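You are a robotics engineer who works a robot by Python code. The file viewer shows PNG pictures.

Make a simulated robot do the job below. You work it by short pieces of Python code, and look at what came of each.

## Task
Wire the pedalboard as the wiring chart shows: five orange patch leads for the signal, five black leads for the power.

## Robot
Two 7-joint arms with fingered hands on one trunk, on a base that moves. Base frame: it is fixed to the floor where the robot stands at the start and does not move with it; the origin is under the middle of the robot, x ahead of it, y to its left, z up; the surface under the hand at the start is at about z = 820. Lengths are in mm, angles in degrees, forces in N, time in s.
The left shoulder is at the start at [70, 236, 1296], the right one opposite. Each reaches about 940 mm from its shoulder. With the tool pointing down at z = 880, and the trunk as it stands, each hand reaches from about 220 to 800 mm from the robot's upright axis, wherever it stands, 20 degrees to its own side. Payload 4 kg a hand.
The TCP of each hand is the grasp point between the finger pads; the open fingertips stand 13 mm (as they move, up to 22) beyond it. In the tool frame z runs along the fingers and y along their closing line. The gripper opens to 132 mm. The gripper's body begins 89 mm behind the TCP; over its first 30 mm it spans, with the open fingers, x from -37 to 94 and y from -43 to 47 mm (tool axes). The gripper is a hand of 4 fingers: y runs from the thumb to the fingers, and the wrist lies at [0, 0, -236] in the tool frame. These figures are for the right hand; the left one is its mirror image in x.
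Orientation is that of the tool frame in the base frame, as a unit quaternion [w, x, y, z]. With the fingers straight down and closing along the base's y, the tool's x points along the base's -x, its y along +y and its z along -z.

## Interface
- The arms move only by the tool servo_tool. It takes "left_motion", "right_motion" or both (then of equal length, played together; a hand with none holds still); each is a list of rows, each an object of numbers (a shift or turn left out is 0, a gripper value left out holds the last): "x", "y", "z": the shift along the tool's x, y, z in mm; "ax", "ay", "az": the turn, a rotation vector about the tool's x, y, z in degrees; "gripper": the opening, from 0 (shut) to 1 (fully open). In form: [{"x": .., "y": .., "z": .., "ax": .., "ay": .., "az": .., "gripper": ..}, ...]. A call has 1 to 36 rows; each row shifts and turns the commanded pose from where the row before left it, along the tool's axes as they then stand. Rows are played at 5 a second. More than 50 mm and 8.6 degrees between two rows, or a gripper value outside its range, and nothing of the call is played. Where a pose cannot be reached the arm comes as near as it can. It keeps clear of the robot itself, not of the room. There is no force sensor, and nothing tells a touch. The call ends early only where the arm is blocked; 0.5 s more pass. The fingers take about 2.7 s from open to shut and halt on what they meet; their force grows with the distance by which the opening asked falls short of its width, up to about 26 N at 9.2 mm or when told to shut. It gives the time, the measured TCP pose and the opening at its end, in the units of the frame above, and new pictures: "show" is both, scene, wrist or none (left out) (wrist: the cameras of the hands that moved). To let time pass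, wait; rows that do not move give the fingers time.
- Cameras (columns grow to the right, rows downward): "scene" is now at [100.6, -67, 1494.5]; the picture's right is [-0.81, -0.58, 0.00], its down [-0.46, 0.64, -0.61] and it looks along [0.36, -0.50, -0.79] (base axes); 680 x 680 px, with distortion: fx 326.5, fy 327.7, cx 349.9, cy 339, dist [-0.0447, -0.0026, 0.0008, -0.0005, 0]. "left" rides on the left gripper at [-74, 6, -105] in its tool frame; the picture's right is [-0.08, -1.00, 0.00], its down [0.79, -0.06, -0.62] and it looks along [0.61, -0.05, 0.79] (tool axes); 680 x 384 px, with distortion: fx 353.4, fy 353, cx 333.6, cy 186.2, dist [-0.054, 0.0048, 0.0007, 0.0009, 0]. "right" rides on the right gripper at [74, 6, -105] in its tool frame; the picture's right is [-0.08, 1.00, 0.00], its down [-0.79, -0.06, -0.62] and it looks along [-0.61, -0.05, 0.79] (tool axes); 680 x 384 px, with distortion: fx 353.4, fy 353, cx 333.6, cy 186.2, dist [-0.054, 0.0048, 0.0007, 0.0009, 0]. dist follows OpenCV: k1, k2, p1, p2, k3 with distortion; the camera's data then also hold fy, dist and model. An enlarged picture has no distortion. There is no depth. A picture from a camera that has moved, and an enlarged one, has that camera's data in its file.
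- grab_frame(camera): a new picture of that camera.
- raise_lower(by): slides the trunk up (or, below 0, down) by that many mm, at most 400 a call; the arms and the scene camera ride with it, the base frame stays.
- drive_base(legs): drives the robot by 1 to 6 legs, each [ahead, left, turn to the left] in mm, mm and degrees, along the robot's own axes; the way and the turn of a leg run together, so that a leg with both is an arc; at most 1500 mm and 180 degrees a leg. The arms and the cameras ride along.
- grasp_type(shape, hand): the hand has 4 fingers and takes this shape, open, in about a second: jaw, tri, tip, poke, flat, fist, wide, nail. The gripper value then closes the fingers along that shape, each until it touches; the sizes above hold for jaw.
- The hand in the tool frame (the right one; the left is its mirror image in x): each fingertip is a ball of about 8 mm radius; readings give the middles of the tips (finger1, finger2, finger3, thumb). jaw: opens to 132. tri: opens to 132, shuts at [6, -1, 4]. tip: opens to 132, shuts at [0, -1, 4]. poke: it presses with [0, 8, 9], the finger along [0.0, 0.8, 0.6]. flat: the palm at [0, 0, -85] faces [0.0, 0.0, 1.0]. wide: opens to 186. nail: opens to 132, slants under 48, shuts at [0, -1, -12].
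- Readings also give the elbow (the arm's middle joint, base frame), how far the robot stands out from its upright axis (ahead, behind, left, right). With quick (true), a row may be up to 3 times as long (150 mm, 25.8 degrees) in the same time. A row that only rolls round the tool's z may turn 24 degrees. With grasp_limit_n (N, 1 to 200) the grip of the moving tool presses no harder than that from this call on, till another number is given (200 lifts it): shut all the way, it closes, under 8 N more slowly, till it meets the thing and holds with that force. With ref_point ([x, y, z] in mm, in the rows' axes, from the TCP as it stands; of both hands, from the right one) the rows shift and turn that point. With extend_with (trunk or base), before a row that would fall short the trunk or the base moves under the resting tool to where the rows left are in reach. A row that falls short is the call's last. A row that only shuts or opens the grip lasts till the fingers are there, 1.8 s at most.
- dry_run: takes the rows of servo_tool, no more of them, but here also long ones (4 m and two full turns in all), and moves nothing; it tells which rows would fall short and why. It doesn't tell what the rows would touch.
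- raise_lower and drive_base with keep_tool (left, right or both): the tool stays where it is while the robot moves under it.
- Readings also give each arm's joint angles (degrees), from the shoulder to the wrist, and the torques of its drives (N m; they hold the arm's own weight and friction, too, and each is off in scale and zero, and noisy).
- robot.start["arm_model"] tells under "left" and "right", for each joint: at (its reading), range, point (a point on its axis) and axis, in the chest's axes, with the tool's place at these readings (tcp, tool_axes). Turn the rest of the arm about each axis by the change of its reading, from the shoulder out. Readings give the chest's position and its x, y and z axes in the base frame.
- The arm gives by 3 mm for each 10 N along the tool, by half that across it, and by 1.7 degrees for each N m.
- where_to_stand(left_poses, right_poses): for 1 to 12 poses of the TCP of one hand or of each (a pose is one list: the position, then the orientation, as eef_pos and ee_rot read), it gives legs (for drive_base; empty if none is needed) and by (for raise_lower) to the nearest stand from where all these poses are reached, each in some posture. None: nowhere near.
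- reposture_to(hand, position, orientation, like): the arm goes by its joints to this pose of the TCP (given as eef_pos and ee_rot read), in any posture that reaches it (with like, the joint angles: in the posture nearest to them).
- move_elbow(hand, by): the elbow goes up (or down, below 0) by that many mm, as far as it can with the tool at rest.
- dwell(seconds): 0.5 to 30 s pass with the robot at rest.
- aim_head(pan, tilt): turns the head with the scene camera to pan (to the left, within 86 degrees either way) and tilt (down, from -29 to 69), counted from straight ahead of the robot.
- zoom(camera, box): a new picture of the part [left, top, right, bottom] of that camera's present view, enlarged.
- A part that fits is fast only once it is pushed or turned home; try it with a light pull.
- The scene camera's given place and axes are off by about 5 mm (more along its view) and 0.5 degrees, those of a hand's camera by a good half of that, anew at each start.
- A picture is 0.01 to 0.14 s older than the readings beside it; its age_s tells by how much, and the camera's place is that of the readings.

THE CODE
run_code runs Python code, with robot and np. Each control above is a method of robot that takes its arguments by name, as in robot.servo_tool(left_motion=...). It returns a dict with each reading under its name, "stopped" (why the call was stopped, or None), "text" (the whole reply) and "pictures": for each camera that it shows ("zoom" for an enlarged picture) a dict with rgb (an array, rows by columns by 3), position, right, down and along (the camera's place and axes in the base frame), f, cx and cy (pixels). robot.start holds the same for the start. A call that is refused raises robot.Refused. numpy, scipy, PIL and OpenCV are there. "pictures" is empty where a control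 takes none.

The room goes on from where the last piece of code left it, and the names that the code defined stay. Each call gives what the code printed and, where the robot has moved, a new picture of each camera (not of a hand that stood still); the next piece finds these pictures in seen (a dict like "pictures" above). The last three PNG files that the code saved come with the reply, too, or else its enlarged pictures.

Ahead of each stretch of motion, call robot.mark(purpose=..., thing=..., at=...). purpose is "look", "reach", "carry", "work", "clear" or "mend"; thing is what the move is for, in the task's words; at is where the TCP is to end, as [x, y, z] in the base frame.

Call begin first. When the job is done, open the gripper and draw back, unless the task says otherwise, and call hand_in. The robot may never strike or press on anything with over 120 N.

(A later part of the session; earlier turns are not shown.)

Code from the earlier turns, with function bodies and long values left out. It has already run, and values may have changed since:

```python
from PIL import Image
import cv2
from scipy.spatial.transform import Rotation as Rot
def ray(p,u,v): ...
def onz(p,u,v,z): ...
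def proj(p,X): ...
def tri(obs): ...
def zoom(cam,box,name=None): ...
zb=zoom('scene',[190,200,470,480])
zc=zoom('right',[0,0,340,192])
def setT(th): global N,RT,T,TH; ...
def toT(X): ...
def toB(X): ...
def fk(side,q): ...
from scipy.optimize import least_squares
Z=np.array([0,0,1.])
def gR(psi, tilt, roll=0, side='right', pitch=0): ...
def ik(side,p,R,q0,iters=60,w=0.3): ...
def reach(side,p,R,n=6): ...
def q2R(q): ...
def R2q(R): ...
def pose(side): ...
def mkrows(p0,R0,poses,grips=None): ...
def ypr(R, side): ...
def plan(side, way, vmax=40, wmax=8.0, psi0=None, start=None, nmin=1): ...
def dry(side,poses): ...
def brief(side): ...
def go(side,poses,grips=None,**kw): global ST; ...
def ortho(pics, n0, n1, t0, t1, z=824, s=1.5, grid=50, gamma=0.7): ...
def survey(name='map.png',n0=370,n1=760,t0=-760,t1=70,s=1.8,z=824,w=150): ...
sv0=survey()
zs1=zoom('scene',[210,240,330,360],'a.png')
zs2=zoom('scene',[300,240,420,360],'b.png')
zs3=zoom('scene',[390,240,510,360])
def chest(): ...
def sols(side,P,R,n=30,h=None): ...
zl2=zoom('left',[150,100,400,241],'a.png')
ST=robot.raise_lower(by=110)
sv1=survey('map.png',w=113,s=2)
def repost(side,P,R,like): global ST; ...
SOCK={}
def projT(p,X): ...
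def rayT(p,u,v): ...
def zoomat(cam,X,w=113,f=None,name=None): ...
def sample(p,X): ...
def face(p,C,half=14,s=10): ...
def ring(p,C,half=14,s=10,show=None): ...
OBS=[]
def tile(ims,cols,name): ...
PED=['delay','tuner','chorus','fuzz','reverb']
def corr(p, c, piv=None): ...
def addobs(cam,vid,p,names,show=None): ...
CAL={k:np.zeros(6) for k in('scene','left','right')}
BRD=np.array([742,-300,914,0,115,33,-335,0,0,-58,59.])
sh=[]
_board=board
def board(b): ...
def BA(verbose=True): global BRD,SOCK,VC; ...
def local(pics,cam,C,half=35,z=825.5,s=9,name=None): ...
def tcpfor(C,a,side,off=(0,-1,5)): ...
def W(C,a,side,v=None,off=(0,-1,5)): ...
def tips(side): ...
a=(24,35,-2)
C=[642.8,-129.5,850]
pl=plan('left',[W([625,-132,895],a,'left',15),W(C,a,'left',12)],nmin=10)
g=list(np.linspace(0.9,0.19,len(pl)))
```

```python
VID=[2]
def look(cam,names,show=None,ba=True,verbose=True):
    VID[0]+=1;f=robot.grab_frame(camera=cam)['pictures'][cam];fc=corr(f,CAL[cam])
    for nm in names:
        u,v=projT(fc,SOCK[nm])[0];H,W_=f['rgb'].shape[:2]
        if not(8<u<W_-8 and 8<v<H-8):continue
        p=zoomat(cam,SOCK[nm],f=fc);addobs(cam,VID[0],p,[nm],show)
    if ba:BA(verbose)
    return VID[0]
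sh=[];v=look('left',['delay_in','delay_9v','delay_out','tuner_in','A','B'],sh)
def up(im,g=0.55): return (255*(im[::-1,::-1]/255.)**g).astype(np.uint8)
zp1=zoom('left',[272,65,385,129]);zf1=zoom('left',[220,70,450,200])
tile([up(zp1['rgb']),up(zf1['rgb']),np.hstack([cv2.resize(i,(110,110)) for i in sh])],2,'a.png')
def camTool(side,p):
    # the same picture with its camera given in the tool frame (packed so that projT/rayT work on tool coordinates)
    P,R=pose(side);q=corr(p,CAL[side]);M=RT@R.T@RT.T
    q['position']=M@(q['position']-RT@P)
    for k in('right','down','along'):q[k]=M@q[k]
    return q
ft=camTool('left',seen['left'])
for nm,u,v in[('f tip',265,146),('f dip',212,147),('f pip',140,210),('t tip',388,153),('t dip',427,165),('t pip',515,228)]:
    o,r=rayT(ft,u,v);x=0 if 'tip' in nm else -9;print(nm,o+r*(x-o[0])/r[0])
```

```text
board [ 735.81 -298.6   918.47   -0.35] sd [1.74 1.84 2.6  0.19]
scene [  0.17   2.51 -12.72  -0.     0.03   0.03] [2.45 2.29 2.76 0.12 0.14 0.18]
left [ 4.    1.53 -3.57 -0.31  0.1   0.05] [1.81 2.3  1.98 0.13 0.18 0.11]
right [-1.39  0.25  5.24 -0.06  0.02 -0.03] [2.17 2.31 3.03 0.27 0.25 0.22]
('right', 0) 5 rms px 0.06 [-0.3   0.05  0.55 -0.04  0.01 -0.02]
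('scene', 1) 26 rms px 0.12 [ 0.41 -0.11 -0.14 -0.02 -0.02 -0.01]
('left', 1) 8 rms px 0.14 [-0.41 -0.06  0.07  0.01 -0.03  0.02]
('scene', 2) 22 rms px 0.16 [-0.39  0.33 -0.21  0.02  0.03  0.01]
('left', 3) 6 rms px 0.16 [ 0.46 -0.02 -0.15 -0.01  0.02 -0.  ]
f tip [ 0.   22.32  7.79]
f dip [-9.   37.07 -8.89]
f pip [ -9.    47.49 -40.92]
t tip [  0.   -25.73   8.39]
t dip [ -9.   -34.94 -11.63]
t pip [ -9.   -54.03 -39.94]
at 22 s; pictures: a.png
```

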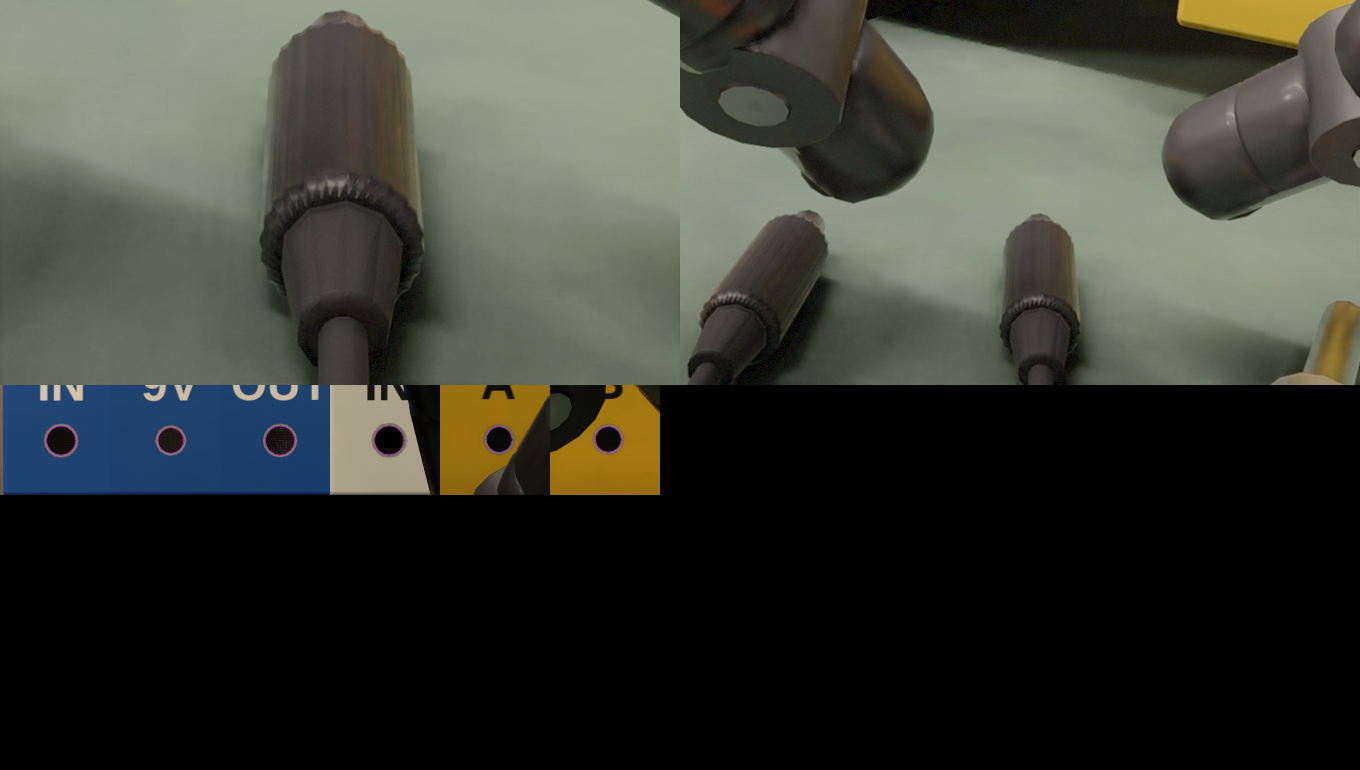

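```python
from scipy.ndimage import map_coordinates
DIM={'k':dict(rb=5.5,Lb=22,rp=2.75,Lp=9,r1=4.2,r2=2.7,Lt=10),'o':dict(rb=7.5,Lb=28,rp=3.17,Lp=28,r1=4.8,r2=3.3,Lt=10)}
def prof(D):
    c=0.7;rb,Lb,rp,Lp=D['rb'],D['Lb'],D['rp'],D['Lp']
    pin=[(0,rp),(Lp-rp,rp)]+[(Lp-rp+rp*np.sin(a),max(rp*np.cos(a),.05)) for a in np.radians([25,50,70,89])]
    return [[(0,rb-c),(-c,rb),(-Lb+c,rb),(-Lb,rb-c)],pin,[(-Lb,D['r1']),(-Lb-D['Lt'],D['r2'])]]
def dvec(psi,pit): 
    a,b=np.radians([psi,pit]);return np.array([np.cos(a)*np.cos(b),np.sin(a)*np.cos(b),np.sin(b)])
def ppj(p,X):
    Y=X@RT.T-p['position'];w=Y@p['along'];return np.stack([(Y@p['right'])/w*p['f']+p['cx'],(Y@p['down'])/w*p['f']+p['cy']],-1)
def plugpts(x,D,nang=48):
    d=dvec(x[3],x[4]);e1=np.cross(Z,d);e1/=np.linalg.norm(e1);e2=np.cross(d,e1);an=np.linspace(0,2*np.pi,nang,endpoint=False)
    cir=np.outer(np.cos(an),e1)+np.outer(np.sin(an),e2)
    return [np.concatenate([x[:3]+s*d+r*cir for s,r in part]) for part in prof(D)]
def outline(p,x,D,step=4):
    # returns samples (part,i,j,frac), pixel places, outward normals
    P=[ppj(p,X) for X in plugpts(x,D)];H=[cv2.convexHull(q.astype(np.float32),returnPoints=False)[:,0] for q in P]
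    out=[]
    for k,(q,h) in enumerate(zip(P,H)):
        cen=q[h].mean(0);acc=0
        for i,j in zip(h,np.roll(h,-1)):
            L=np.linalg.norm(q[j]-q[i])
            if L<1e-6:continue
            nrm=np.array([q[j,1]-q[i,1],q[i,0]-q[j,0]])/L
            if nrm@(q[i]-cen)<0:nrm=-nrm
            s=acc
            while s<L:
                u=q[i]+(q[j]-q[i])*s/L
                if all(m==k or cv2.pointPolygonTest(P[m][H[m]].astype(np.float32),(float(u[0]),float(u[1])),True)<-2 for m in range(3)): out.append((k,i,j,s/L,u,nrm))
                s+=step
            acc=s-L
    return out
def draw(p,x,D,im=None,col=(255,0,255),g=0.55):
    im=(255*(p['rgb']/255.)**g).astype(np.uint8) if im is None else im
    for o in outline(p,x,D,5): cv2.circle(im,(int(o[4][0]*16),int(o[4][1]*16)),12,col,-1,cv2.LINE_AA,4)
    return im
def drawball(p,c,r,im,col=(0,255,255)):
    o=toT(p['position']);v=c-o;L=np.linalg.norm(v);v/=L;e1=np.cross(v,Z);e1/=np.linalg.norm(e1);e2=np.cross(v,e1);an=np.linspace(0,6.283,40)
    for u in ppj(p,c+r*L/np.sqrt(L*L-r*r)*(np.outer(np.cos(an),e1)+np.outer(np.sin(an),e2))): cv2.circle(im,(int(u[0]*16),int(u[1]*16)),12,col,-1,cv2.LINE_AA,4)
def feat(p):
    im=cv2.GaussianBlur((p['rgb']/255.).astype(np.float32)**0.5*255,(0,0),1.2)
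    # brightness plus greenness (the mat is green, shadows on it too)
    return np.dstack([im.mean(2),3*(im[...,1]-0.5*(im[...,0]+im[...,2])),1.0*(im[...,0]-im[...,2])])
def edges(p,F,x,D,rad,mask=None):
    ol=outline(p,x,D);H,W_=F.shape[:2];res=[];ss=np.arange(-rad,rad+.01,.5)
    for k,i,j,fr,u,nr in ol:
        if not(rad<u[0]<W_-rad and rad<u[1]<H-rad):continue
        if mask is not None and mask(u):continue
        pts=u+np.outer(ss,nr);pr=np.stack([map_coordinates(F[...,c],[pts[:,1],pts[:,0]],order=1) for c in range(3)],1)
        gm=np.linalg.norm(np.gradient(pr,axis=0),axis=1)*2;b=np.argmax(gm*np.exp(-0.5*(ss/rad)**2))
        if gm[b]>2.0 and 0<b<len(ss)-1:res.append((k,i,j,fr,pts[b],nr,min(1,gm[b]/6)))
    return res
def fitplug(pics,x0,D,sig,rads=(14,8,4,3),free=(),masks=None,xp=None):
    x=np.array(x0,float);xp=np.array(x0 if xp is None else xp,float);D=dict(D);Fs=[feat(p) for p in pics];sig=np.array(sig,float)
    for rad in rads:
        E=[edges(p,F,x,D,rad,masks[n] if masks else None) for n,(p,F) in enumerate(zip(pics,Fs))]
        def res(y):
            DD=dict(D,**dict(zip(free,y[5:])));X=plugpts(y[:5],DD);r=[]
            for p,e in zip(pics,E):
                P=[ppj(p,q) for q in X]
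                r+=[w*((P[k][i]*(1-fr)+P[k][j]*fr-t)@nr)/1.5 for k,i,j,fr,t,nr,w in e]
            return np.r_[r,(y[:5]-xp)/sig]
        def loss(z):
            n=len(z)-5;rho=np.empty((3,len(z)));rho[0,:n]=np.log1p(z[:n]);rho[1,:n]=1/(1+z[:n]);rho[2,:n]=-1/(1+z[:n])**2;rho[0,n:]=z[n:];rho[1,n:]=1;rho[2,n:]=0;return rho
        r=least_squares(res,np.r_[x,[D[k] for k in free]],loss=loss,f_scale=max(0.7,rad/6),max_nfev=30);x=r.x[:5];D.update(zip(free,r.x[5:]))
    return x,D,(len(r.fun)-5,round(float(np.median(abs(r.fun[:-5])))*1.5,2))
x0=[657.5,-122,825.5,27,0]
ps=min(sv1,key=lambda p:np.linalg.norm(projT(p,x0[:3])[0]-340))
pics=[corr(zp1,CAL['left']+VC[('left',3)]),corr(ps,CAL['scene']+VC[('scene',2)])]
im=draw(corr(zf1,CAL['left']),np.array(x0),DIM['k'])
for c_ in tips('left')[[1,3]]:drawball(corr(zf1,CAL['left']),c_,8,im)
x,D,q=fitplug(pics,x0,DIM['k'],[3,3,3,5,1],rads=(20,12,6,4,3),free=('rb','Lb','Lp','r1','r2','Lt'));print(x,{k:round(float(v),2) for k,v in D.items()},q)
u=projT(pics[1],x[:3])[0].astype(int)
tile([im[::-1,::-1],draw(pics[0],x,D)[::-1,::-1],cv2.resize(draw(pics[1],x,D)[max(0,u[1]-60):u[1]+100,max(0,u[0]-80):u[0]+80],(384,384))],2,'a.png')
```

```text
[ 659.88 -121.19  823.06   27.31    0.14] {'rb': 5.52, 'Lb': 23.04, 'rp': 2.75, 'Lp': 8.95, 'r1': 4.56, 'r2': 2.73, 'Lt': 10.38} (245, 0.5)
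at 22 s; pictures: a.png
```

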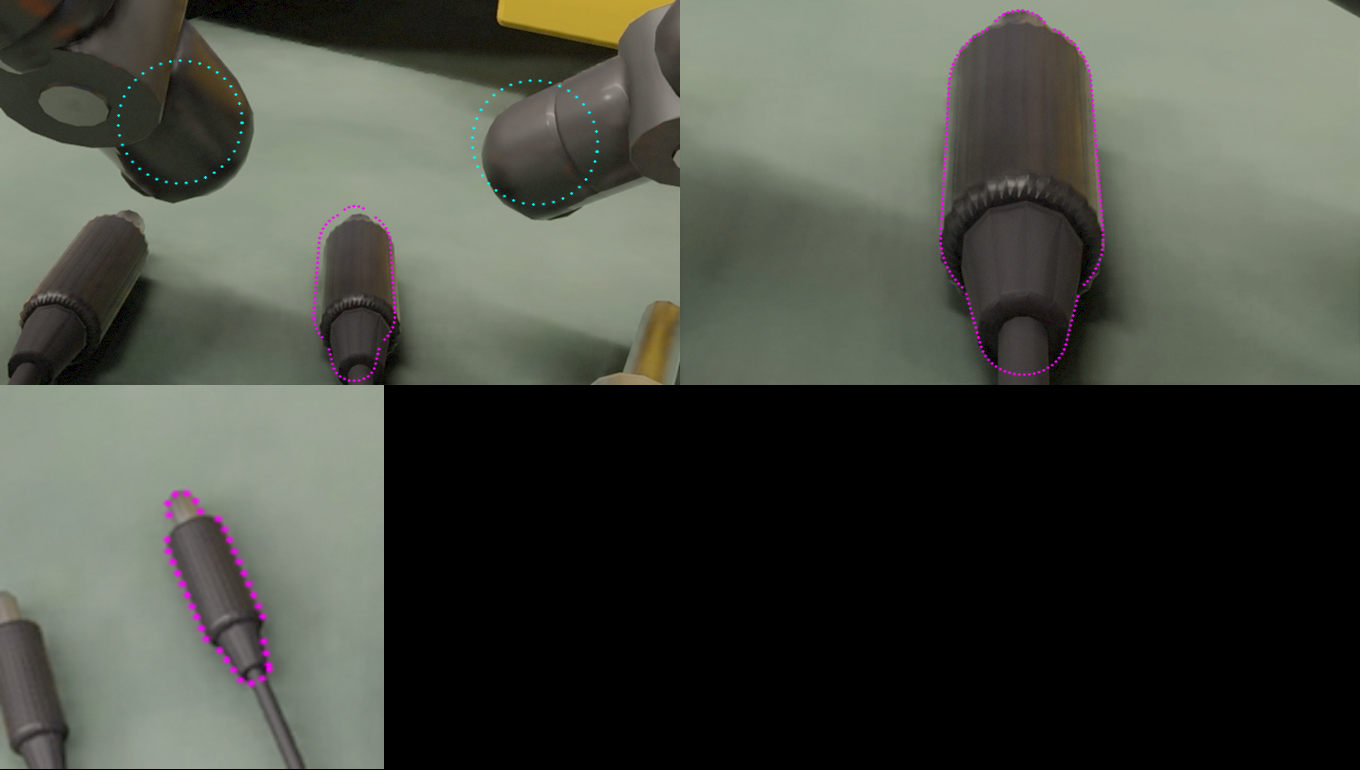

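```python
DIM['k'].update(rb=5.5,Lb=23,rp=2.75,Lp=9,r1=4.5,r2=2.7,Lt=10.2)
TIPO=[('left',zf1,tips('left')[3],(679-192,383-138)),('left',zf1,tips('left')[1],(679-540,383-158))]
def BA(verbose=True):
    global BRD,SOCK,VC
    views=sorted({(o[0],o[1]) for o in OBS},key=lambda v:v[1]);vi={v:i for i,v in enumerate(views)};cams=['scene','left','right']
    R0=[];P0=[];XY=[];F=[]
    for cam,vid,nm,p,uv in OBS:
        R=RT.T@np.stack([p['right'],p['down'],p['along']],1);U,_,Vt=np.linalg.svd(R);R0.append(U@Vt);P0.append(toT(p['position']));XY.append([(uv[0]-p['cx'])/p['f'],(uv[1]-p['cy'])/p['f']]);F.append(p['f'])
    R0,P0,XY,F=map(np.array,(R0,P0,XY,F));ci=np.array([cams.index(o[0]) for o in OBS]);vv=np.array([vi[(o[0],o[1])] for o in OBS])
    sc=np.array([[5,5,8,.5,.5,.5],[3,3,4,.3,.3,.3],[3,3,4,.3,.3,.3]])
    sv=np.array([[1.5,1.5,1.5,.12,.12,.12] if v[0]=='scene' else [.7,.7,.7,.12,.12,.12] for v in views])*np.array([[2.0 if v[1]==0 else 1] for v in views])
    def res(x,full=False):
        S=board(x[:4]);C=x[4:22].reshape(3,6);Vv=x[22:].reshape(-1,6);c=C[ci]+Vv[vv]
        X=np.array([S[o[2]] for o in OBS]);Y=np.einsum('nji,nj->ni',R0,X-P0)-c[:,:3]
        Y=Rot.from_rotvec(np.radians(c[:,3:])).inv().apply(Y);e=(Y[:,:2]/Y[:,2:]-XY)*F[:,None]
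        if full:return e
        tp=[(ppj(corr(p,C[cams.index(cam)]),X_)-uv)/p['f']*133/1.0 for cam,p,X_,uv in TIPO]
        return np.r_[e.ravel()/0.5,(C/sc).ravel(),(Vv/sv).ravel(),np.ravel(tp)]
    x0=np.r_[BRD[:4],np.concatenate([CAL[c] for c in cams]),np.concatenate([VC.get(v,np.zeros(6)) for v in views])]
    r=least_squares(res,x0,loss='soft_l1',f_scale=2);x=r.x;BRD=x[:4];SOCK=board(BRD)
    for i,c in enumerate(cams):CAL[c]=x[4+6*i:10+6*i]
    VC={v:x[22+6*i:28+6*i] for v,i in vi.items()}
    if verbose:
        sd=np.sqrt(np.diag(np.linalg.inv(r.jac.T@r.jac)));e=res(x,True)
        print('board',BRD,'sd',sd[:4]);
        for i,c in enumerate(cams):print(c,CAL[c],sd[4+6*i:10+6*i])
        for v,i in list(vi.items())[-3:]:print(v,(vv==i).sum(),'rms px %.2f'%np.sqrt((e[vv==i]**2).mean()),VC[v])
BA()
pics=[corr(zp1,CAL['left']+VC[('left',3)]),corr(ps,CAL['scene']+VC[('scene',2)])]
x,D,q=fitplug(pics,x+[0,0,1.5,0,0],DIM['k'],[3,3,3,5,1],rads=(20,12,6,4,3));print(x,q)
x1,D,q=fitplug([corr(zp1,CAL['left'])],x,DIM['k'],[3,3,3,5,.3],rads=(12,6,4,3));print(x1,q)
```

```text
board [ 735.52 -297.79  920.56   -0.39] sd [1.63 1.03 1.15 0.19]
scene [ -0.97   1.66 -14.59  -0.     0.06   0.06] [1.87 1.91 1.95 0.12 0.14 0.17]
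left [ 4.97  3.7  -4.1  -0.27  0.07  0.07] [0.82 0.8  1.58 0.12 0.18 0.1 ]
right [-0.65  0.97  3.57 -0.1   0.01 -0.01] [1.95 2.22 2.37 0.27 0.25 0.22]
('left', 1) 8 rms px 0.14 [-0.47 -0.07  0.03 -0.01 -0.04  0.02]
('scene', 2) 22 rms px 0.16 [-0.44  0.29 -0.23  0.02  0.03  0.01]
('left', 3) 6 rms px 0.17 [ 0.28  0.05 -0.01 -0.02  0.01 -0.  ]
[ 659.15 -120.57  825.45   27.29    0.27] (245, 0.49)
[ 659.02 -120.96  825.5    27.27    0.15] (200, 0.47)
at 22 s; pictures: none, as the robot has not moved
```

```python
OFF=(0,-1,4.5)
xk=x1.copy();Cg=xk[:3]-17*dvec(xk[3],0);Cg[2]=828.2;a=(xk[3]-3,35,-1.5)
pl=plan('left',[W(Cg,a,'left',6,OFF)]);print(len(pl))
go('left',pl,[0.135]*len(pl))
print(ST['left_fingertips'],tips('left'))
zp2=zoom('left',[250,95,400,180]);Image.fromarray(up(zp2['rgb'])).save('a.png')
```

```text
5
left t=23.4 [ 642.29 -130.07  834.  ] [24.13 35.04 -1.5 ] w 18.5 q [37.0, 39.3, -79.8, 98.0, -25.4, -70.5, 35.2] stopped None
[[-23.0, 101.8, -11.0], [0.1, 17.0, 5.6], [22.9, 101.1, -11.1], [-0.3, -17.5, 2.4]] [[ 660.99 -233.32  832.47]
 [ 652.29 -144.34  829.92]
 [ 694.66 -216.71  858.88]
 [ 636.19 -113.69  831.4 ]]
at 23 s; pictures: scene, left, a.png
```

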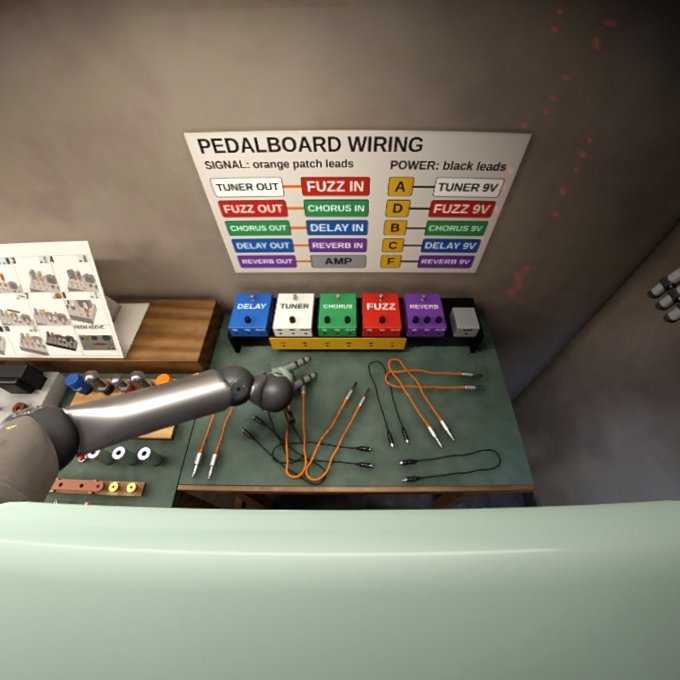

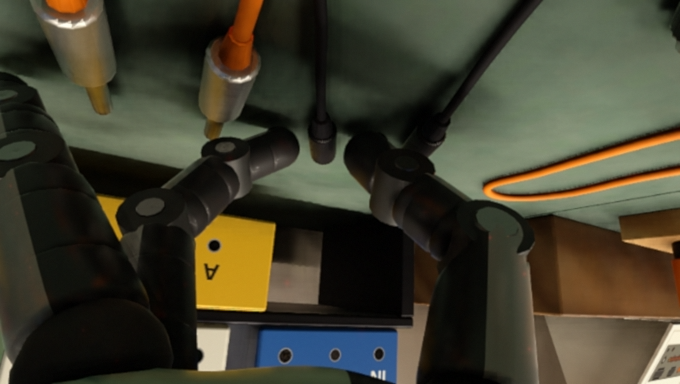

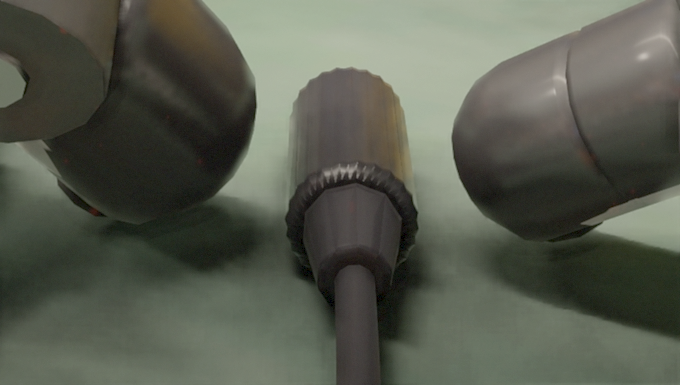

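```python
def hold(side,n,g,**kw):
    global ST
    ST=robot.servo_tool(**{side+'_motion':[dict(gripper=g)]*n},**kw);brief(side)
def rel(side,steps,g=None,**kw):
    # steps: shifts in table axes, one per row
    p,R=pose(side);ps=[]
    for s_ in steps:p=p+np.array(s_,float);ps.append((p,R))
    go(side,ps,None if g is None else (g if hasattr(g,'__len__') else [g]*len(ps)),**kw)
robot.mark(purpose='carry',thing='black power lead to socket A',at=list(toB([718,-148,866])))
hold('left',1,0.0,grasp_limit_n=15)
print(ST['left_fingertips'])
za=zoom('left',[250,95,400,180])
rel('left',[(0,0,6),(0,0,8),(0,0,8)])
print(ST['left_fingertips'])
zb_=zoom('left',[250,95,400,180]);tile([up(za['rgb']),up(zb_['rgb'])],2,'a.png')
```

```text
left t=24.7 [ 643.26 -129.55  836.1 ] [24.31 35.15 -1.32] w 3.7 q [36.9, 39.4, -79.6, 98.0, -25.6, -70.6, 35.2] stopped None
[[-23.2, 96.6, -7.9], [-0.4, 6.7, 4.9], [22.0, 97.4, -7.4], [-0.8, -13.1, 3.3]]
left t=25.8 [ 642.82 -128.76  854.3 ] [24.24 34.89 -1.53] w 0.5 q [34.6, 40.1, -73.8, 101.1, -30.7, -72.4, 35.8] stopped None
[[-22.9, 88.2, -1.5], [0.5, 4.3, 3.8], [23.5, 88.3, -1.6], [0.6, -9.8, 3.3]]
at 26 s; pictures: scene, left, a.png
```

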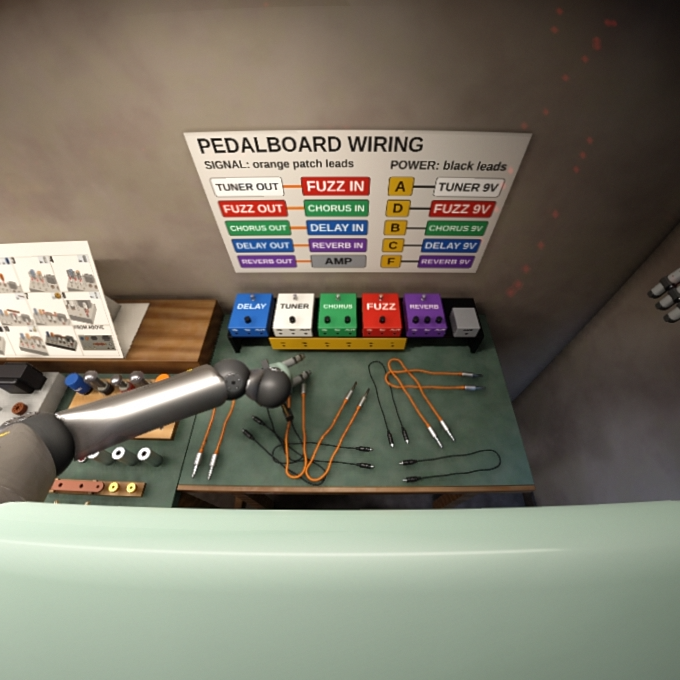

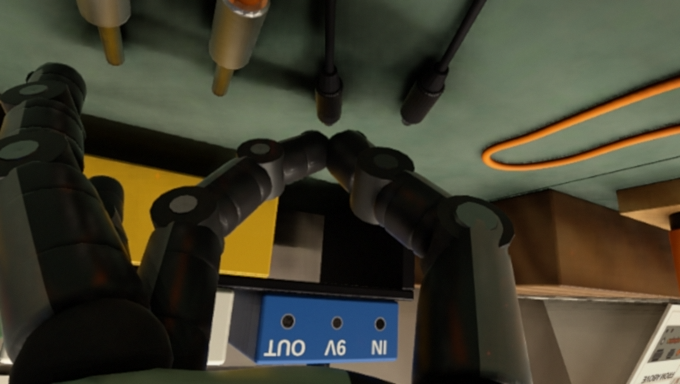

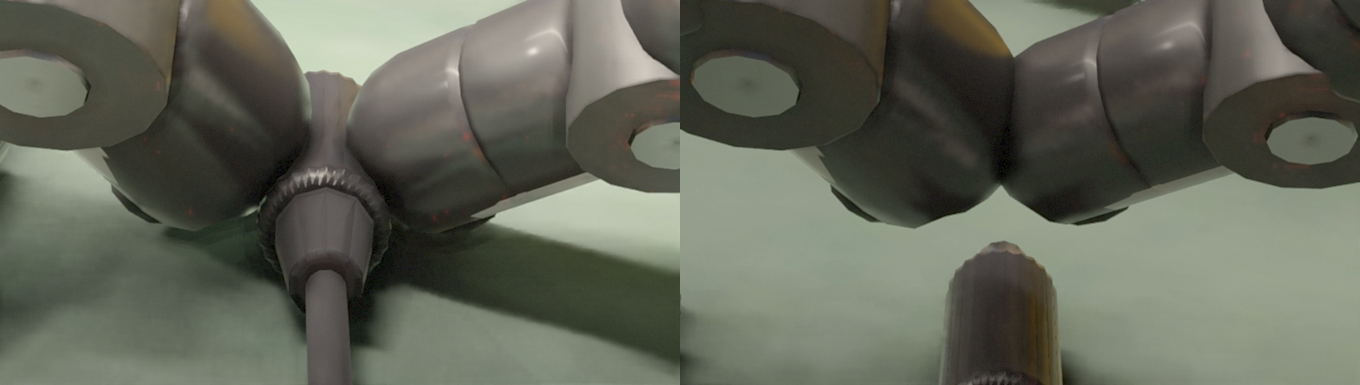

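```python
robot.mark(purpose='mend',thing='black power lead for A',at=list(toB([640,-130,870])))
rel('left',[(-2,-1,9),(-2,-1,9)],g=0.2)
ST=robot.grasp_type(shape='nail',hand='left');print(ST['left_gripper_width'],ST['left_fingertips'])
hold('left',1,0.16);
print(ST['left_gripper_width'],ST['left_fingertips'],tips('left'))
zb_=zoom('left',[180,70,500,251]);tile([up(zb_['rgb'])],2,'a.png')
```

```text
left t=27.4 [ 638.74 -130.91  871.1 ] [24.24 34.89 -1.53] w 24.9 q [31.7, 40.0, -68.2, 104.0, -35.3, -74.9, 36.4] stopped None
132.1 [[-22.5, 103.2, -11.7], [0.7, 73.8, 6.2], [23.3, 103.0, -12.4], [0.3, -72.1, 5.0]]
left t=31.4 [ 638.7  -130.82  871.5 ] [24.24 34.89 -1.53] w 21.8 q [31.7, 40.1, -68.1, 104.1, -35.4, -75.0, 36.4] stopped None
21.8 [[-22.6, 103.4, -12.9], [0.3, 18.1, -10.7], [23.0, 102.9, -12.5], [0.4, -21.5, -12.4]] [[ 657.53 -235.76  871.92]
 [ 640.67 -149.51  880.93]
 [ 691.35 -219.23  897.66]
 [ 623.59 -113.74  881.32]]
at 31 s; pictures: scene, left, a.png
```

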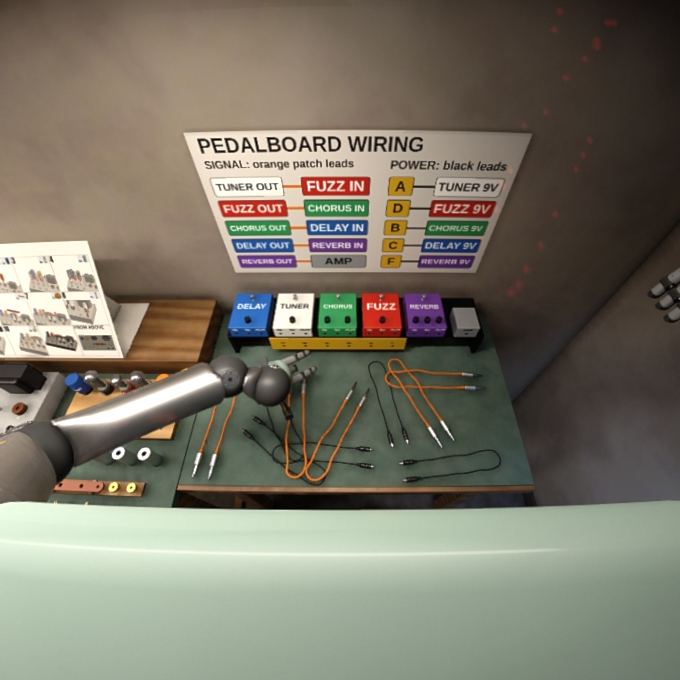

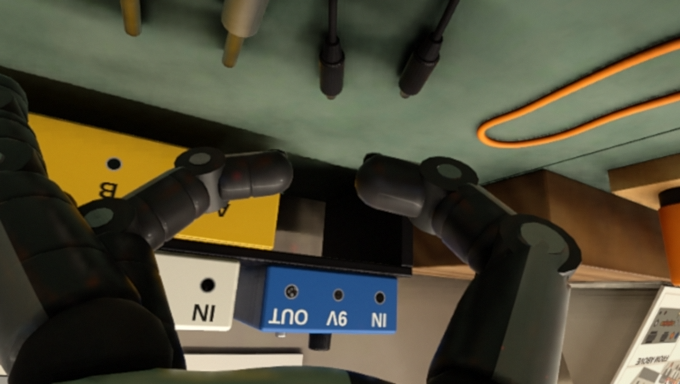

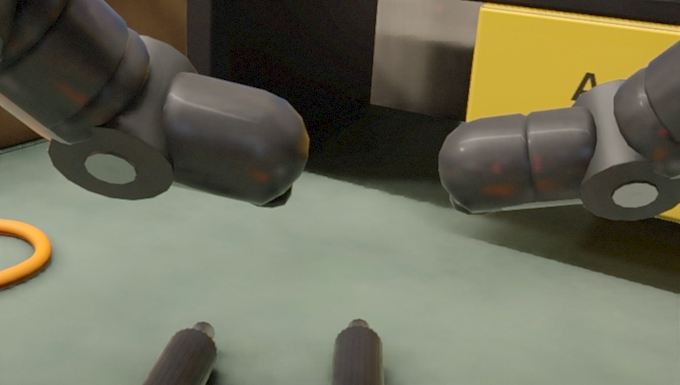

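```python
fl=robot.grab_frame(camera='left')['pictures']['left']
ft=camTool('left',fl)
for nm,u,v in[('f tip',270,173),('f dip',200,158),('f pip',98,217),('t tip',380,183),('t dip',450,170),('t pip',545,236)]:
    o,r=rayT(ft,u,v);x=0 if 'tip' in nm else -9;print(nm,o+r*(x-o[0])/r[0])
z1=zoom('left',[215,135,328,199]);z2=zoom('left',[335,140,448,204])
ims=[]
for z_ in(z2,z1):
    im=(255*(z_['rgb']/255.)**.5).astype(np.uint8)
    for c_ in tips('left')[[1,3]]:drawball(corr(z_,CAL['left']),c_,8,im)
    ims.append(im[::-1,::-1])
zr=zoomat('right',pose('left')[0])
zs_=zoomat('scene',pose('left')[0])
tile(ims+[zs_['rgb']],2,'a.png');print(zr is None)
```

```text
f tip [  0.    17.81 -12.34]
f dip [ -9.    38.49 -18.75]
f pip [ -9.    55.94 -47.09]
t tip [  0.   -20.07 -14.24]
t dip [ -9.   -41.52 -16.74]
t pip [ -9.   -60.53 -45.11]
True
at 31 s; pictures: a.png
```

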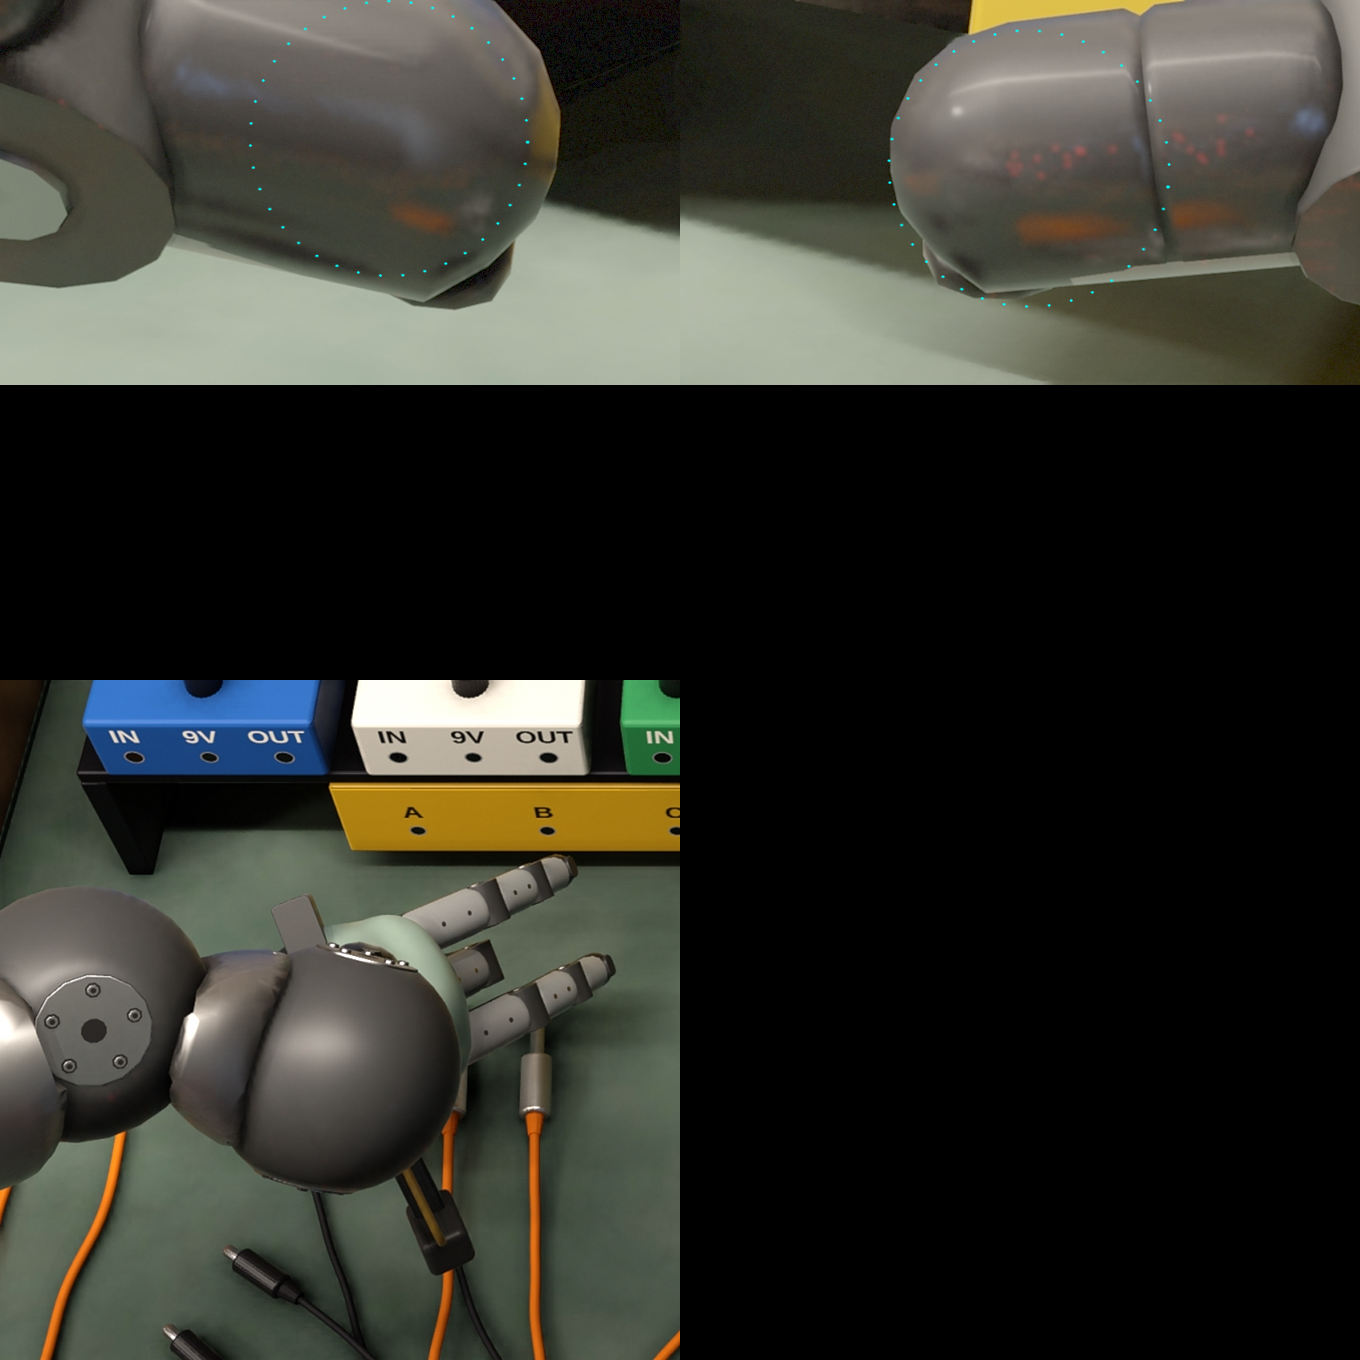

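```python
PL={}
init={'o1a':(436,24,177),'o1b':(433,-13,177),'o2a':(644,-171,2),'o2b':(644,-208,1),'o3a':(625,-335,-28),'o3b':(606,-367,-29),'o4a':(667,-663,-96),'o4b':(629,-662,-93),'o5a':(513,-567,-155),'o5b':(498,-535,-153),
'k1a':(643,-93,21),'k1b':(664,-124,27),'k2a':(550,-92,57),'k2b':(516,-72,53),'k3a':(471,-376,-95),'k3b':(433,-377,-98),'k4a':(485,-428,-171),'k4b':(493,-465,-169),'k5a':(439,-452,96),'k5b':(402,-456,95)}
ims=[]
def crop(p,im,X,h=70,o=200):
    u=ppj(p,np.array(X,float));M=np.array([[o/2/h,0,o/2-u[0]*o/2/h],[0,o/2/h,o/2-u[1]*o/2/h]]);return cv2.warpAffine(im,M,(o,o))
for nm,(n_,t_,ps_) in init.items():
    D=DIM[nm[0]];X=np.array([n_,t_,820+D['rb']],float)
    p=min(sv1,key=lambda p:np.abs(projT(p,X)[0]-340).max());uv=projT(p,[n_,t_,824])[0]
    pc=corr(p,CAL['scene']+VC[('scene',2)]);o,r=rayT(pc,*uv);X=o+r*(X[2]-o[2])/r[2]
    x,_,q=fitplug([pc],[*X,ps_,0],D,[3,3,.05,5,.1],rads=(7,4,3));PL[nm]=x;print(nm,x,q)
    ims.append(crop(pc,draw(pc,x,D),x[:3]-5*dvec(x[3],0),100))
tile(ims,7,'a.png')
```

```text
o1a [429.19  29.3  827.5  174.37   0.  ] (91, 1.13)
o1b [423.61  -8.43 827.5  175.57   0.  ] (94, 1.07)
o2a [ 638.53 -168.5   827.5     3.42   -0.01] (75, 0.98)
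o2b [ 638.2  -206.05  827.5     2.78   -0.  ] (77, 0.97)
o3a [ 618.2  -334.12  827.5   -28.17   -0.  ] (76, 0.96)
o3b [ 599.07 -367.52  827.5   -28.26   -0.  ] (78, 0.95)
o4a [ 661.33 -665.9   827.5   -96.2     0.  ] (78, 0.7)
o4b [ 622.98 -664.78  827.5   -92.23   -0.  ] (77, 0.5)
o5a [ 506.15 -568.87  827.5  -158.11    0.  ] (88, 0.48)
o5b [ 491.12 -537.57  827.5  -153.68    0.  ] (94, 1.12)
k1a [638.12 -89.25 825.5   21.91   0.  ] (43, 0.03)
k1b [ 659.69 -120.39  825.5    27.09    0.  ] (44, 0.06)
k2a [544.53 -88.52 825.5   56.84  -0.  ] (49, 0.48)
k2b [509.52 -68.56 825.5   51.75   0.  ] (51, 0.16)
k3a [ 463.06 -375.35  825.5   -97.13   -0.  ] (57, 0.62)
k3b [ 424.9  -376.21  825.5  -100.25   -0.  ] (61, 0.7)
k4a [ 478.09 -429.23  825.5  -168.95    0.  ] (56, 0.27)
k4b [ 486.3  -466.78  825.5  -166.57    0.  ] (56, 0.3)
k5a [ 431.07 -452.61  825.5    98.36   -0.  ] (56, 0.97)
k5b [ 393.2  -456.99  825.5    98.63   -0.  ] (60, 1.02)
at 31 s; pictures: a.png
```

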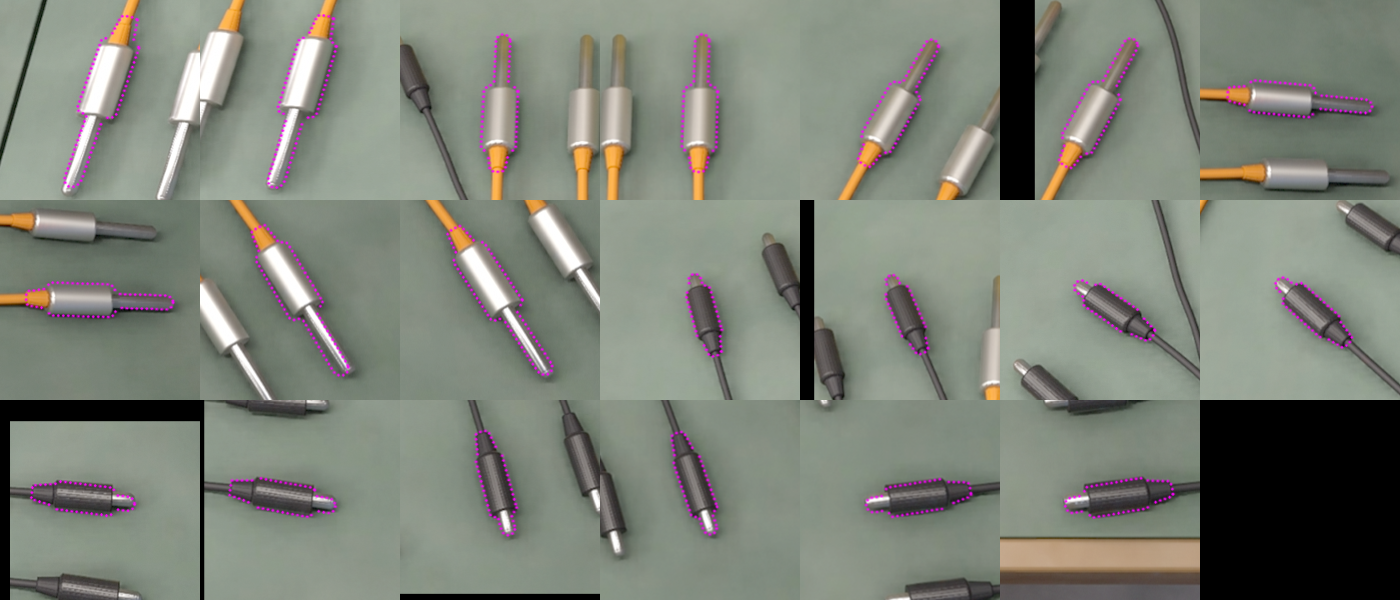

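```python
DIM['o'].update(rb=7.0)
x,D,q=fitplug([corr(min(sv0,key=lambda p:np.abs(projT(p,PL['o2b'][:3])[0]-340).max()),CAL['scene']+VC[('scene',1)])],PL['o2b']-[0,0,.5,0,0],DIM['o'],[3,3,.05,5,.1],rads=(6,4,3),free=('rb','Lb','Lp','rp','r1','r2','Lt'));print(x,{k:round(float(v),2) for k,v in D.items()},q)
def caps(a,b,ra,rb,n=6,tag=''): return [(np.array(a)+(np.array(b)-np.array(a))*u,ra+(rb-ra)*u,tag) for u in np.linspace(0,1,n)]
def handmodel(side,shape,w,spare=(103,-12.5)):
    sx=1 if side=='right' else -1;S=[]
    if shape=='nail':
        d=(w-21.8)/2;f=[(18.1+d,-10.9),(38.5+d,-18.5),(56+d*.6,-47),(23,-87)];t=[(-21.3-d,-12.6),(-41.5-d,-16.7),(-60.5-d*.6,-45),(-25,-85)]
    else:
        d=(w-28.2)/2;f=[(21+d,5),(36.5+d,-10),(47.5+d*.55,-41),(23,-87)];t=[(-24.5-d,3.5),(-34.5-d,-14),(-54-d*.55,-40),(-25,-85)]
    for ch,r0,nm in((f,7.6,'f'),(t,8.8,'t')):
        P=[(0,*q) for q in ch];S+=[(np.array(P[0],float),r0,nm+'tip')]+caps(P[0],P[1],r0,r0+.5,5,nm+'dist')[2:]+caps(P[1],P[2],9.7,10,6,nm+'mid')+caps(P[2],P[3],10.5,11,7,nm+'prox')
    for x_,nm in((-23*sx,'front'),(23*sx,'rear')): S+=caps((x_,*spare),(x_,23,-87),7.8,10.5,16,nm)
    for x_ in(-25,0,25):
        for y_ in(-30,0,33):
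            for z_ in(-101,-125):S.append((np.array([x_*sx,y_,z_],float),13,'palm'))
    for y_ in(-4,16):
        for z_ in(-99,-120):S.append((np.array([84*sx,y_,z_],float),11,'cam'))
    S+=caps((0,0,-150),(0,0,-236),38,45,4,'wrist')
    return np.array([s[0] for s in S]),np.array([s[1] for s in S]),[s[2] for s in S]
def segd(X,a,b):
    u=np.clip((X-a)@(b-a)/((b-a)@(b-a)),0,1);return np.linalg.norm(X-a-np.outer(u,b-a),axis=1)
def boxd(X,lo,hi):
    q=np.maximum(np.array(lo)-X,X-np.array(hi));return np.linalg.norm(np.maximum(q,0),axis=1)+np.minimum(q.max(1),0)
def plugd(X,x,D):
    d=dvec(x[3],x[4]);s=(X-x[:3])@d;rr=np.linalg.norm(X-x[:3]-np.outer(s,d),axis=1)
    def cyl(s0,s1,r):
        a=np.maximum(s0-s,s-s1);b=rr-r;return np.hypot(np.maximum(a,0),np.maximum(b,0))+np.minimum(np.maximum(a,b),0)
    return np.minimum.reduce([cyl(-D['Lb'],0,D['rb']),cyl(0,D['Lp'],D['rp']),cyl(-D['Lb']-D['Lt'],-D['Lb'],(D['r1']+D['r2'])/2)])
def clear(side,shape,w,P,R,skip=(),lim=6,spare=(103,-12.5),table=True):
    C,r,tag=handmodel(side,shape,w,spare);X=P+C@R.T;out={}
    obs={nm:plugd(X,x,DIM[nm[0]]) for nm,x in PL.items() if nm not in skip}
    if table:obs['mat']=X[:,2]-820
    Y=(X-BRD[:3])@Rot.from_euler('z',BRD[3],degrees=True).as_matrix()
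    obs['supply']=boxd(Y,(0,-185,-80),(80,185,-22));obs['plate']=boxd(Y,(0,-385,-23),(140,290,-15));obs['pedals']=boxd(Y,(0,-365,-15),(115,283,27))
    obs['knobs']=boxd(Y,(17,-275,27),(40,275,45));obs['legs']=np.minimum(boxd(Y,(-3,278,-110),(140,290,-15)),boxd(Y,(-3,-386,-110),(140,-374,-15)))
    obs['box']=boxd(X,(668,62,820),(900,600,880));obs['left']=boxd(X,(420,100,820),(668,500,890))
    for nm,d in obs.items():
        d=d-r
        for i in np.where(d<lim)[0]:
            k=tag[i]+'/'+nm;out[k]=min(out.get(k,99),round(float(d[i]),1))
    return dict(sorted(out.items(),key=lambda kv:kv[1]))
for k in PL:
    if k[0]=='o':PL[k][2]=827
OFFN=(0,-1,-11.5)
def nailgrasp(nm,side,back,tilt,roll,gam,w=19):
    sg=1 if side=='right' else -1;x=PL[nm];C=x[:3]-back*dvec(x[3],0);a=(x[3]+sg*gam,tilt,sg*roll);R=gR(*a,side)
    C[2]=0;P=tcpfor(C,a,side,OFFN);Cm,r,tag=handmodel(side,'nail',w);X=P+Cm@R.T
    low=min(X[tag.index('ftip'),2]-9.9,X[tag.index('ttip'),2]-10.1);C[2]=820-low
    return C,a,tcpfor(C,a,side,OFFN),R
for nm,side in[('k1a','left'),('k1b','left'),('k2a','left'),('k2b','left'),('k2a','right'),('k3a','left'),('k3b','left'),('k5a','right'),('k4a','right'),('k4b','right')]:
    for tilt,roll,gam in[(30,6,0),(30,6,-8),(10,5,0)]:
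        C,a,P,R=nailgrasp(nm,side,17,tilt,roll,gam);c_=clear(side,'nail',19,P,R,[nm],2)
        print(nm,side,tilt,roll,gam,{k:v for k,v in c_.items() if k not in('ttip/mat','tdist/mat','tmid/mat')})
```

```text
[ 636.98 -206.26  827.      2.84   -0.  ] {'rb': 6.59, 'Lb': 26.8, 'rp': 2.84, 'Lp': 29.43, 'r1': 4.35, 'r2': 3.13, 'Lt': 9.26} (57, 0.07)
k1a left 30 6 0 {'rear/o2b': -3.8}
k1a left 30 6 -8 {'rear/o2b': -1.2, 'fmid/k1b': 0.6, 'fdist/k1b': 1.5}
k1a left 10 5 0 {'rear/o2b': -3.2, 'fmid/k1b': 0.9, 'fdist/k1b': 1.7}
k1b left 30 6 0 {'tmid/k1a': -9.2, 'tdist/k1a': -8.8, 'fmid/o2a': 1.9}
k1b left 30 6 -8 {'tmid/k1a': -9.1, 'tdist/k1a': -8.7}
k1b left 10 5 0 {'tmid/k1a': -8.3, 'tdist/k1a': -7.9, 'fmid/o2a': 1.9}
k2a left 30 6 0 {'tmid/k2b': -8.7, 'tdist/k2b': -8.3, 'rear/o2a': -6.6}
k2a left 30 6 -8 {'rear/o2a': -8.9, 'tmid/k2b': -8.2, 'tdist/k2b': -7.8}
k2a left 10 5 0 {'tmid/k2b': -8.0, 'tdist/k2b': -7.6, 'rear/o2a': -1.8}
k2b left 30 6 0 {'fmid/k2a': 1.6}
k2b left 30 6 -8 {'fmid/k2a': 1.0}
k2b left 10 5 0 {'fmid/k2a': 0.9}
k2a right 30 6 0 {'fmid/k2b': 1.1}
k2a right 30 6 -8 {'fmid/k2b': 0.9}
k2a right 10 5 0 {'fmid/k2b': 0.7}
k3a left 30 6 0 {'fdist/k3b': 0.9, 'fmid/k3b': 0.9}
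k3a left 30 6 -8 {'fmid/k3b': 0.5, 'fdist/k3b': 0.6}
k3a left 10 5 0 {'fdist/k3b': 0.2, 'fmid/k3b': 0.2}
k3b left 30 6 0 {'tmid/k3a': -8.6, 'tdist/k3a': -8.5}
k3b left 30 6 -8 {'tmid/k3a': -8.8, 'tdist/k3a': -8.4}
k3b left 10 5 0 {'tdist/k3a': -7.9, 'tmid/k3a': -7.9}
k5a right 30 6 0 {'tmid/k4b': -3.9, 'tdist/k4b': -3.5, 'fmid/k5b': 0.5, 'fdist/k5b': 1.1}
k5a right 30 6 -8 {'tmid/k4b': -3.4, 'tdist/k4b': -3.0, 'fmid/k5b': 0.5, 'fdist/k5b': 1.1}
k5a right 10 5 0 {'tmid/k4b': -2.7, 'tdist/k4b': -2.3, 'fmid/k5b': 0.2, 'fdist/k5b': 0.7}
k4a right 30 6 0 {'fmid/k4b': 0.4, 'rear/o5b': 0.7, 'fdist/k4b': 1.0}
k4a right 30 6 -8 {'rear/o5b': -5.6, 'fmid/k4b': 0.4, 'fdist/k4b': 1.1}
k4a right 10 5 0 {'fmid/k4b': 0.2, 'fdist/k4b': 0.6}
k4b right 30 6 0 {'tmid/k4a': -8.9, 'tdist/k4a': -8.5, 'rear/o5a': -2.6}
k4b right 30 6 -8 {'tmid/k4a': -8.3, 'tdist/k4a': -7.9, 'rear/o5a': -7.0}
k4b right 10 5 0 {'tmid/k4a': -8.1, 'tdist/k4a': -7.7, 'rear/o5a': 1.8}
at 31 s; pictures: none, as the robot has not moved
```

```python
DIM['o'].update(rb=6.75,Lb=27,rp=3.0,Lp=29,r1=4.4,r2=3.1,Lt=9.5)
def show(c_): return {k:v for k,v in c_.items() if k not in('ttip/mat','tdist/mat','tmid/mat')}
for back in(12,17):
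  for tilt in(15,22,30):
    for roll,gam in[(6,0),(6,-4),(6,-8),(7.5,0),(7.5,-4)]:
        C,a,P,R=nailgrasp('k1a','left',back,tilt,roll,gam);print(back,tilt,roll,gam,show(clear('left','nail',19,P,R,['k1a'],2)))
def inspose(sock,side,back,tilt,roll,gam,off=OFFN,gap=0):
    sg=1 if side=='right' else -1;C=SOCK[sock]-(back+gap)*dvec(BRD[3],0);a=(BRD[3]+sg*gam,tilt,sg*roll);return C,a,tcpfor(C,a,side,off),gR(*a,side)
for sock,back,tilt,roll,gam in[('delay_9v',12,22,20,0),('delay_9v',12,22,28,0),('A',19,30,6,0),('A',19,30,6,6),('A',19,30,20,6),('A',19,35,6,5),('A',19,20,6,8)]:
    C,a,P,R=inspose(sock,'left',back,tilt,roll,gam);print(sock,back,tilt,roll,gam,clear('left','nail',10,P,R,[],4))
```

```text
12 15 6 0 {'fmid/k1b': 1.1, 'rear/o2b': 1.2, 'fdist/k1b': 1.9}
12 15 6 -4 {'fmid/k1b': 1.1, 'fdist/k1b': 1.8}
12 15 6 -8 {'fmid/k1b': 1.1, 'fdist/k1b': 1.8}
12 15 7.5 0 {}
12 15 7.5 -4 {}
12 22 6 0 {'rear/o2b': -0.6, 'fmid/k1b': 0.9, 'fdist/k1b': 1.7}
12 22 6 -4 {'rear/o2b': 0.3, 'fmid/k1b': 0.9, 'fdist/k1b': 1.6}
12 22 6 -8 {'fmid/k1b': 0.9, 'rear/o2b': 1.6, 'fdist/k1b': 1.6}
12 22 7.5 0 {'rear/o2b': 2.0}
12 22 7.5 -4 {}
12 30 6 0 {'rear/o2b': -2.3, 'fmid/k1b': 0.6, 'fdist/k1b': 1.5}
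12 30 6 -4 {'rear/o2b': -1.1, 'fmid/k1b': 0.5, 'fdist/k1b': 1.4}
12 30 6 -8 {'rear/o2b': 0.5, 'fmid/k1b': 0.5, 'fdist/k1b': 1.3}
12 30 7.5 0 {'rear/o2b': -0.2}
12 30 7.5 -4 {'rear/o2b': 0.7, 'fmid/k1b': 2.0}
17 15 6 0 {'rear/o2b': -2.6, 'fmid/k1b': 1.9}
17 15 6 -4 {'rear/o2b': 1.2, 'fmid/k1b': 1.2}
17 15 6 -8 {'fmid/k1b': 1.1, 'fdist/k1b': 1.9}
17 15 7.5 0 {'rear/o2b': 0.1}
17 15 7.5 -4 {}
17 22 6 0 {'rear/o2b': -3.8}
17 22 6 -4 {'rear/o2b': -0.9, 'fmid/k1b': 1.2, 'fdist/k1b': 2.0}
17 22 6 -8 {'rear/o2b': 0.3, 'fmid/k1b': 0.9, 'fdist/k1b': 1.8}
17 22 7.5 0 {'rear/o2b': -1.7}
17 22 7.5 -4 {'rear/o2b': 1.7}
17 30 6 0 {'rear/o2b': -3.6}
17 30 6 -4 {'rear/o2b': -2.6, 'fmid/k1b': 1.0, 'fdist/k1b': 1.8}
17 30 6 -8 {'rear/o2b': -1.0, 'fmid/k1b': 0.6, 'fdist/k1b': 1.5}
17 30 7.5 0 {'rear/o2b': -2.5}
17 30 7.5 -4 {'rear/o2b': -0.4}
delay_9v 12 22 20 0 {'front/knobs': 0.2, 'ttip/pedals': 3.6}
delay_9v 12 22 28 0 {'ttip/pedals': 3.6}
A 19 30 6 0 {'front/supply': -8.2, 'front/plate': -1.8, 'front/pedals': 2.2}
A 19 30 6 6 {'front/supply': 2.6}
A 19 30 20 6 {'front/pedals': 1.7, 'front/plate': 2.5}
A 19 35 6 5 {'front/supply': 1.9}
A 19 20 6 8 {}
at 31 s; pictures: none, as the robot has not moved
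```

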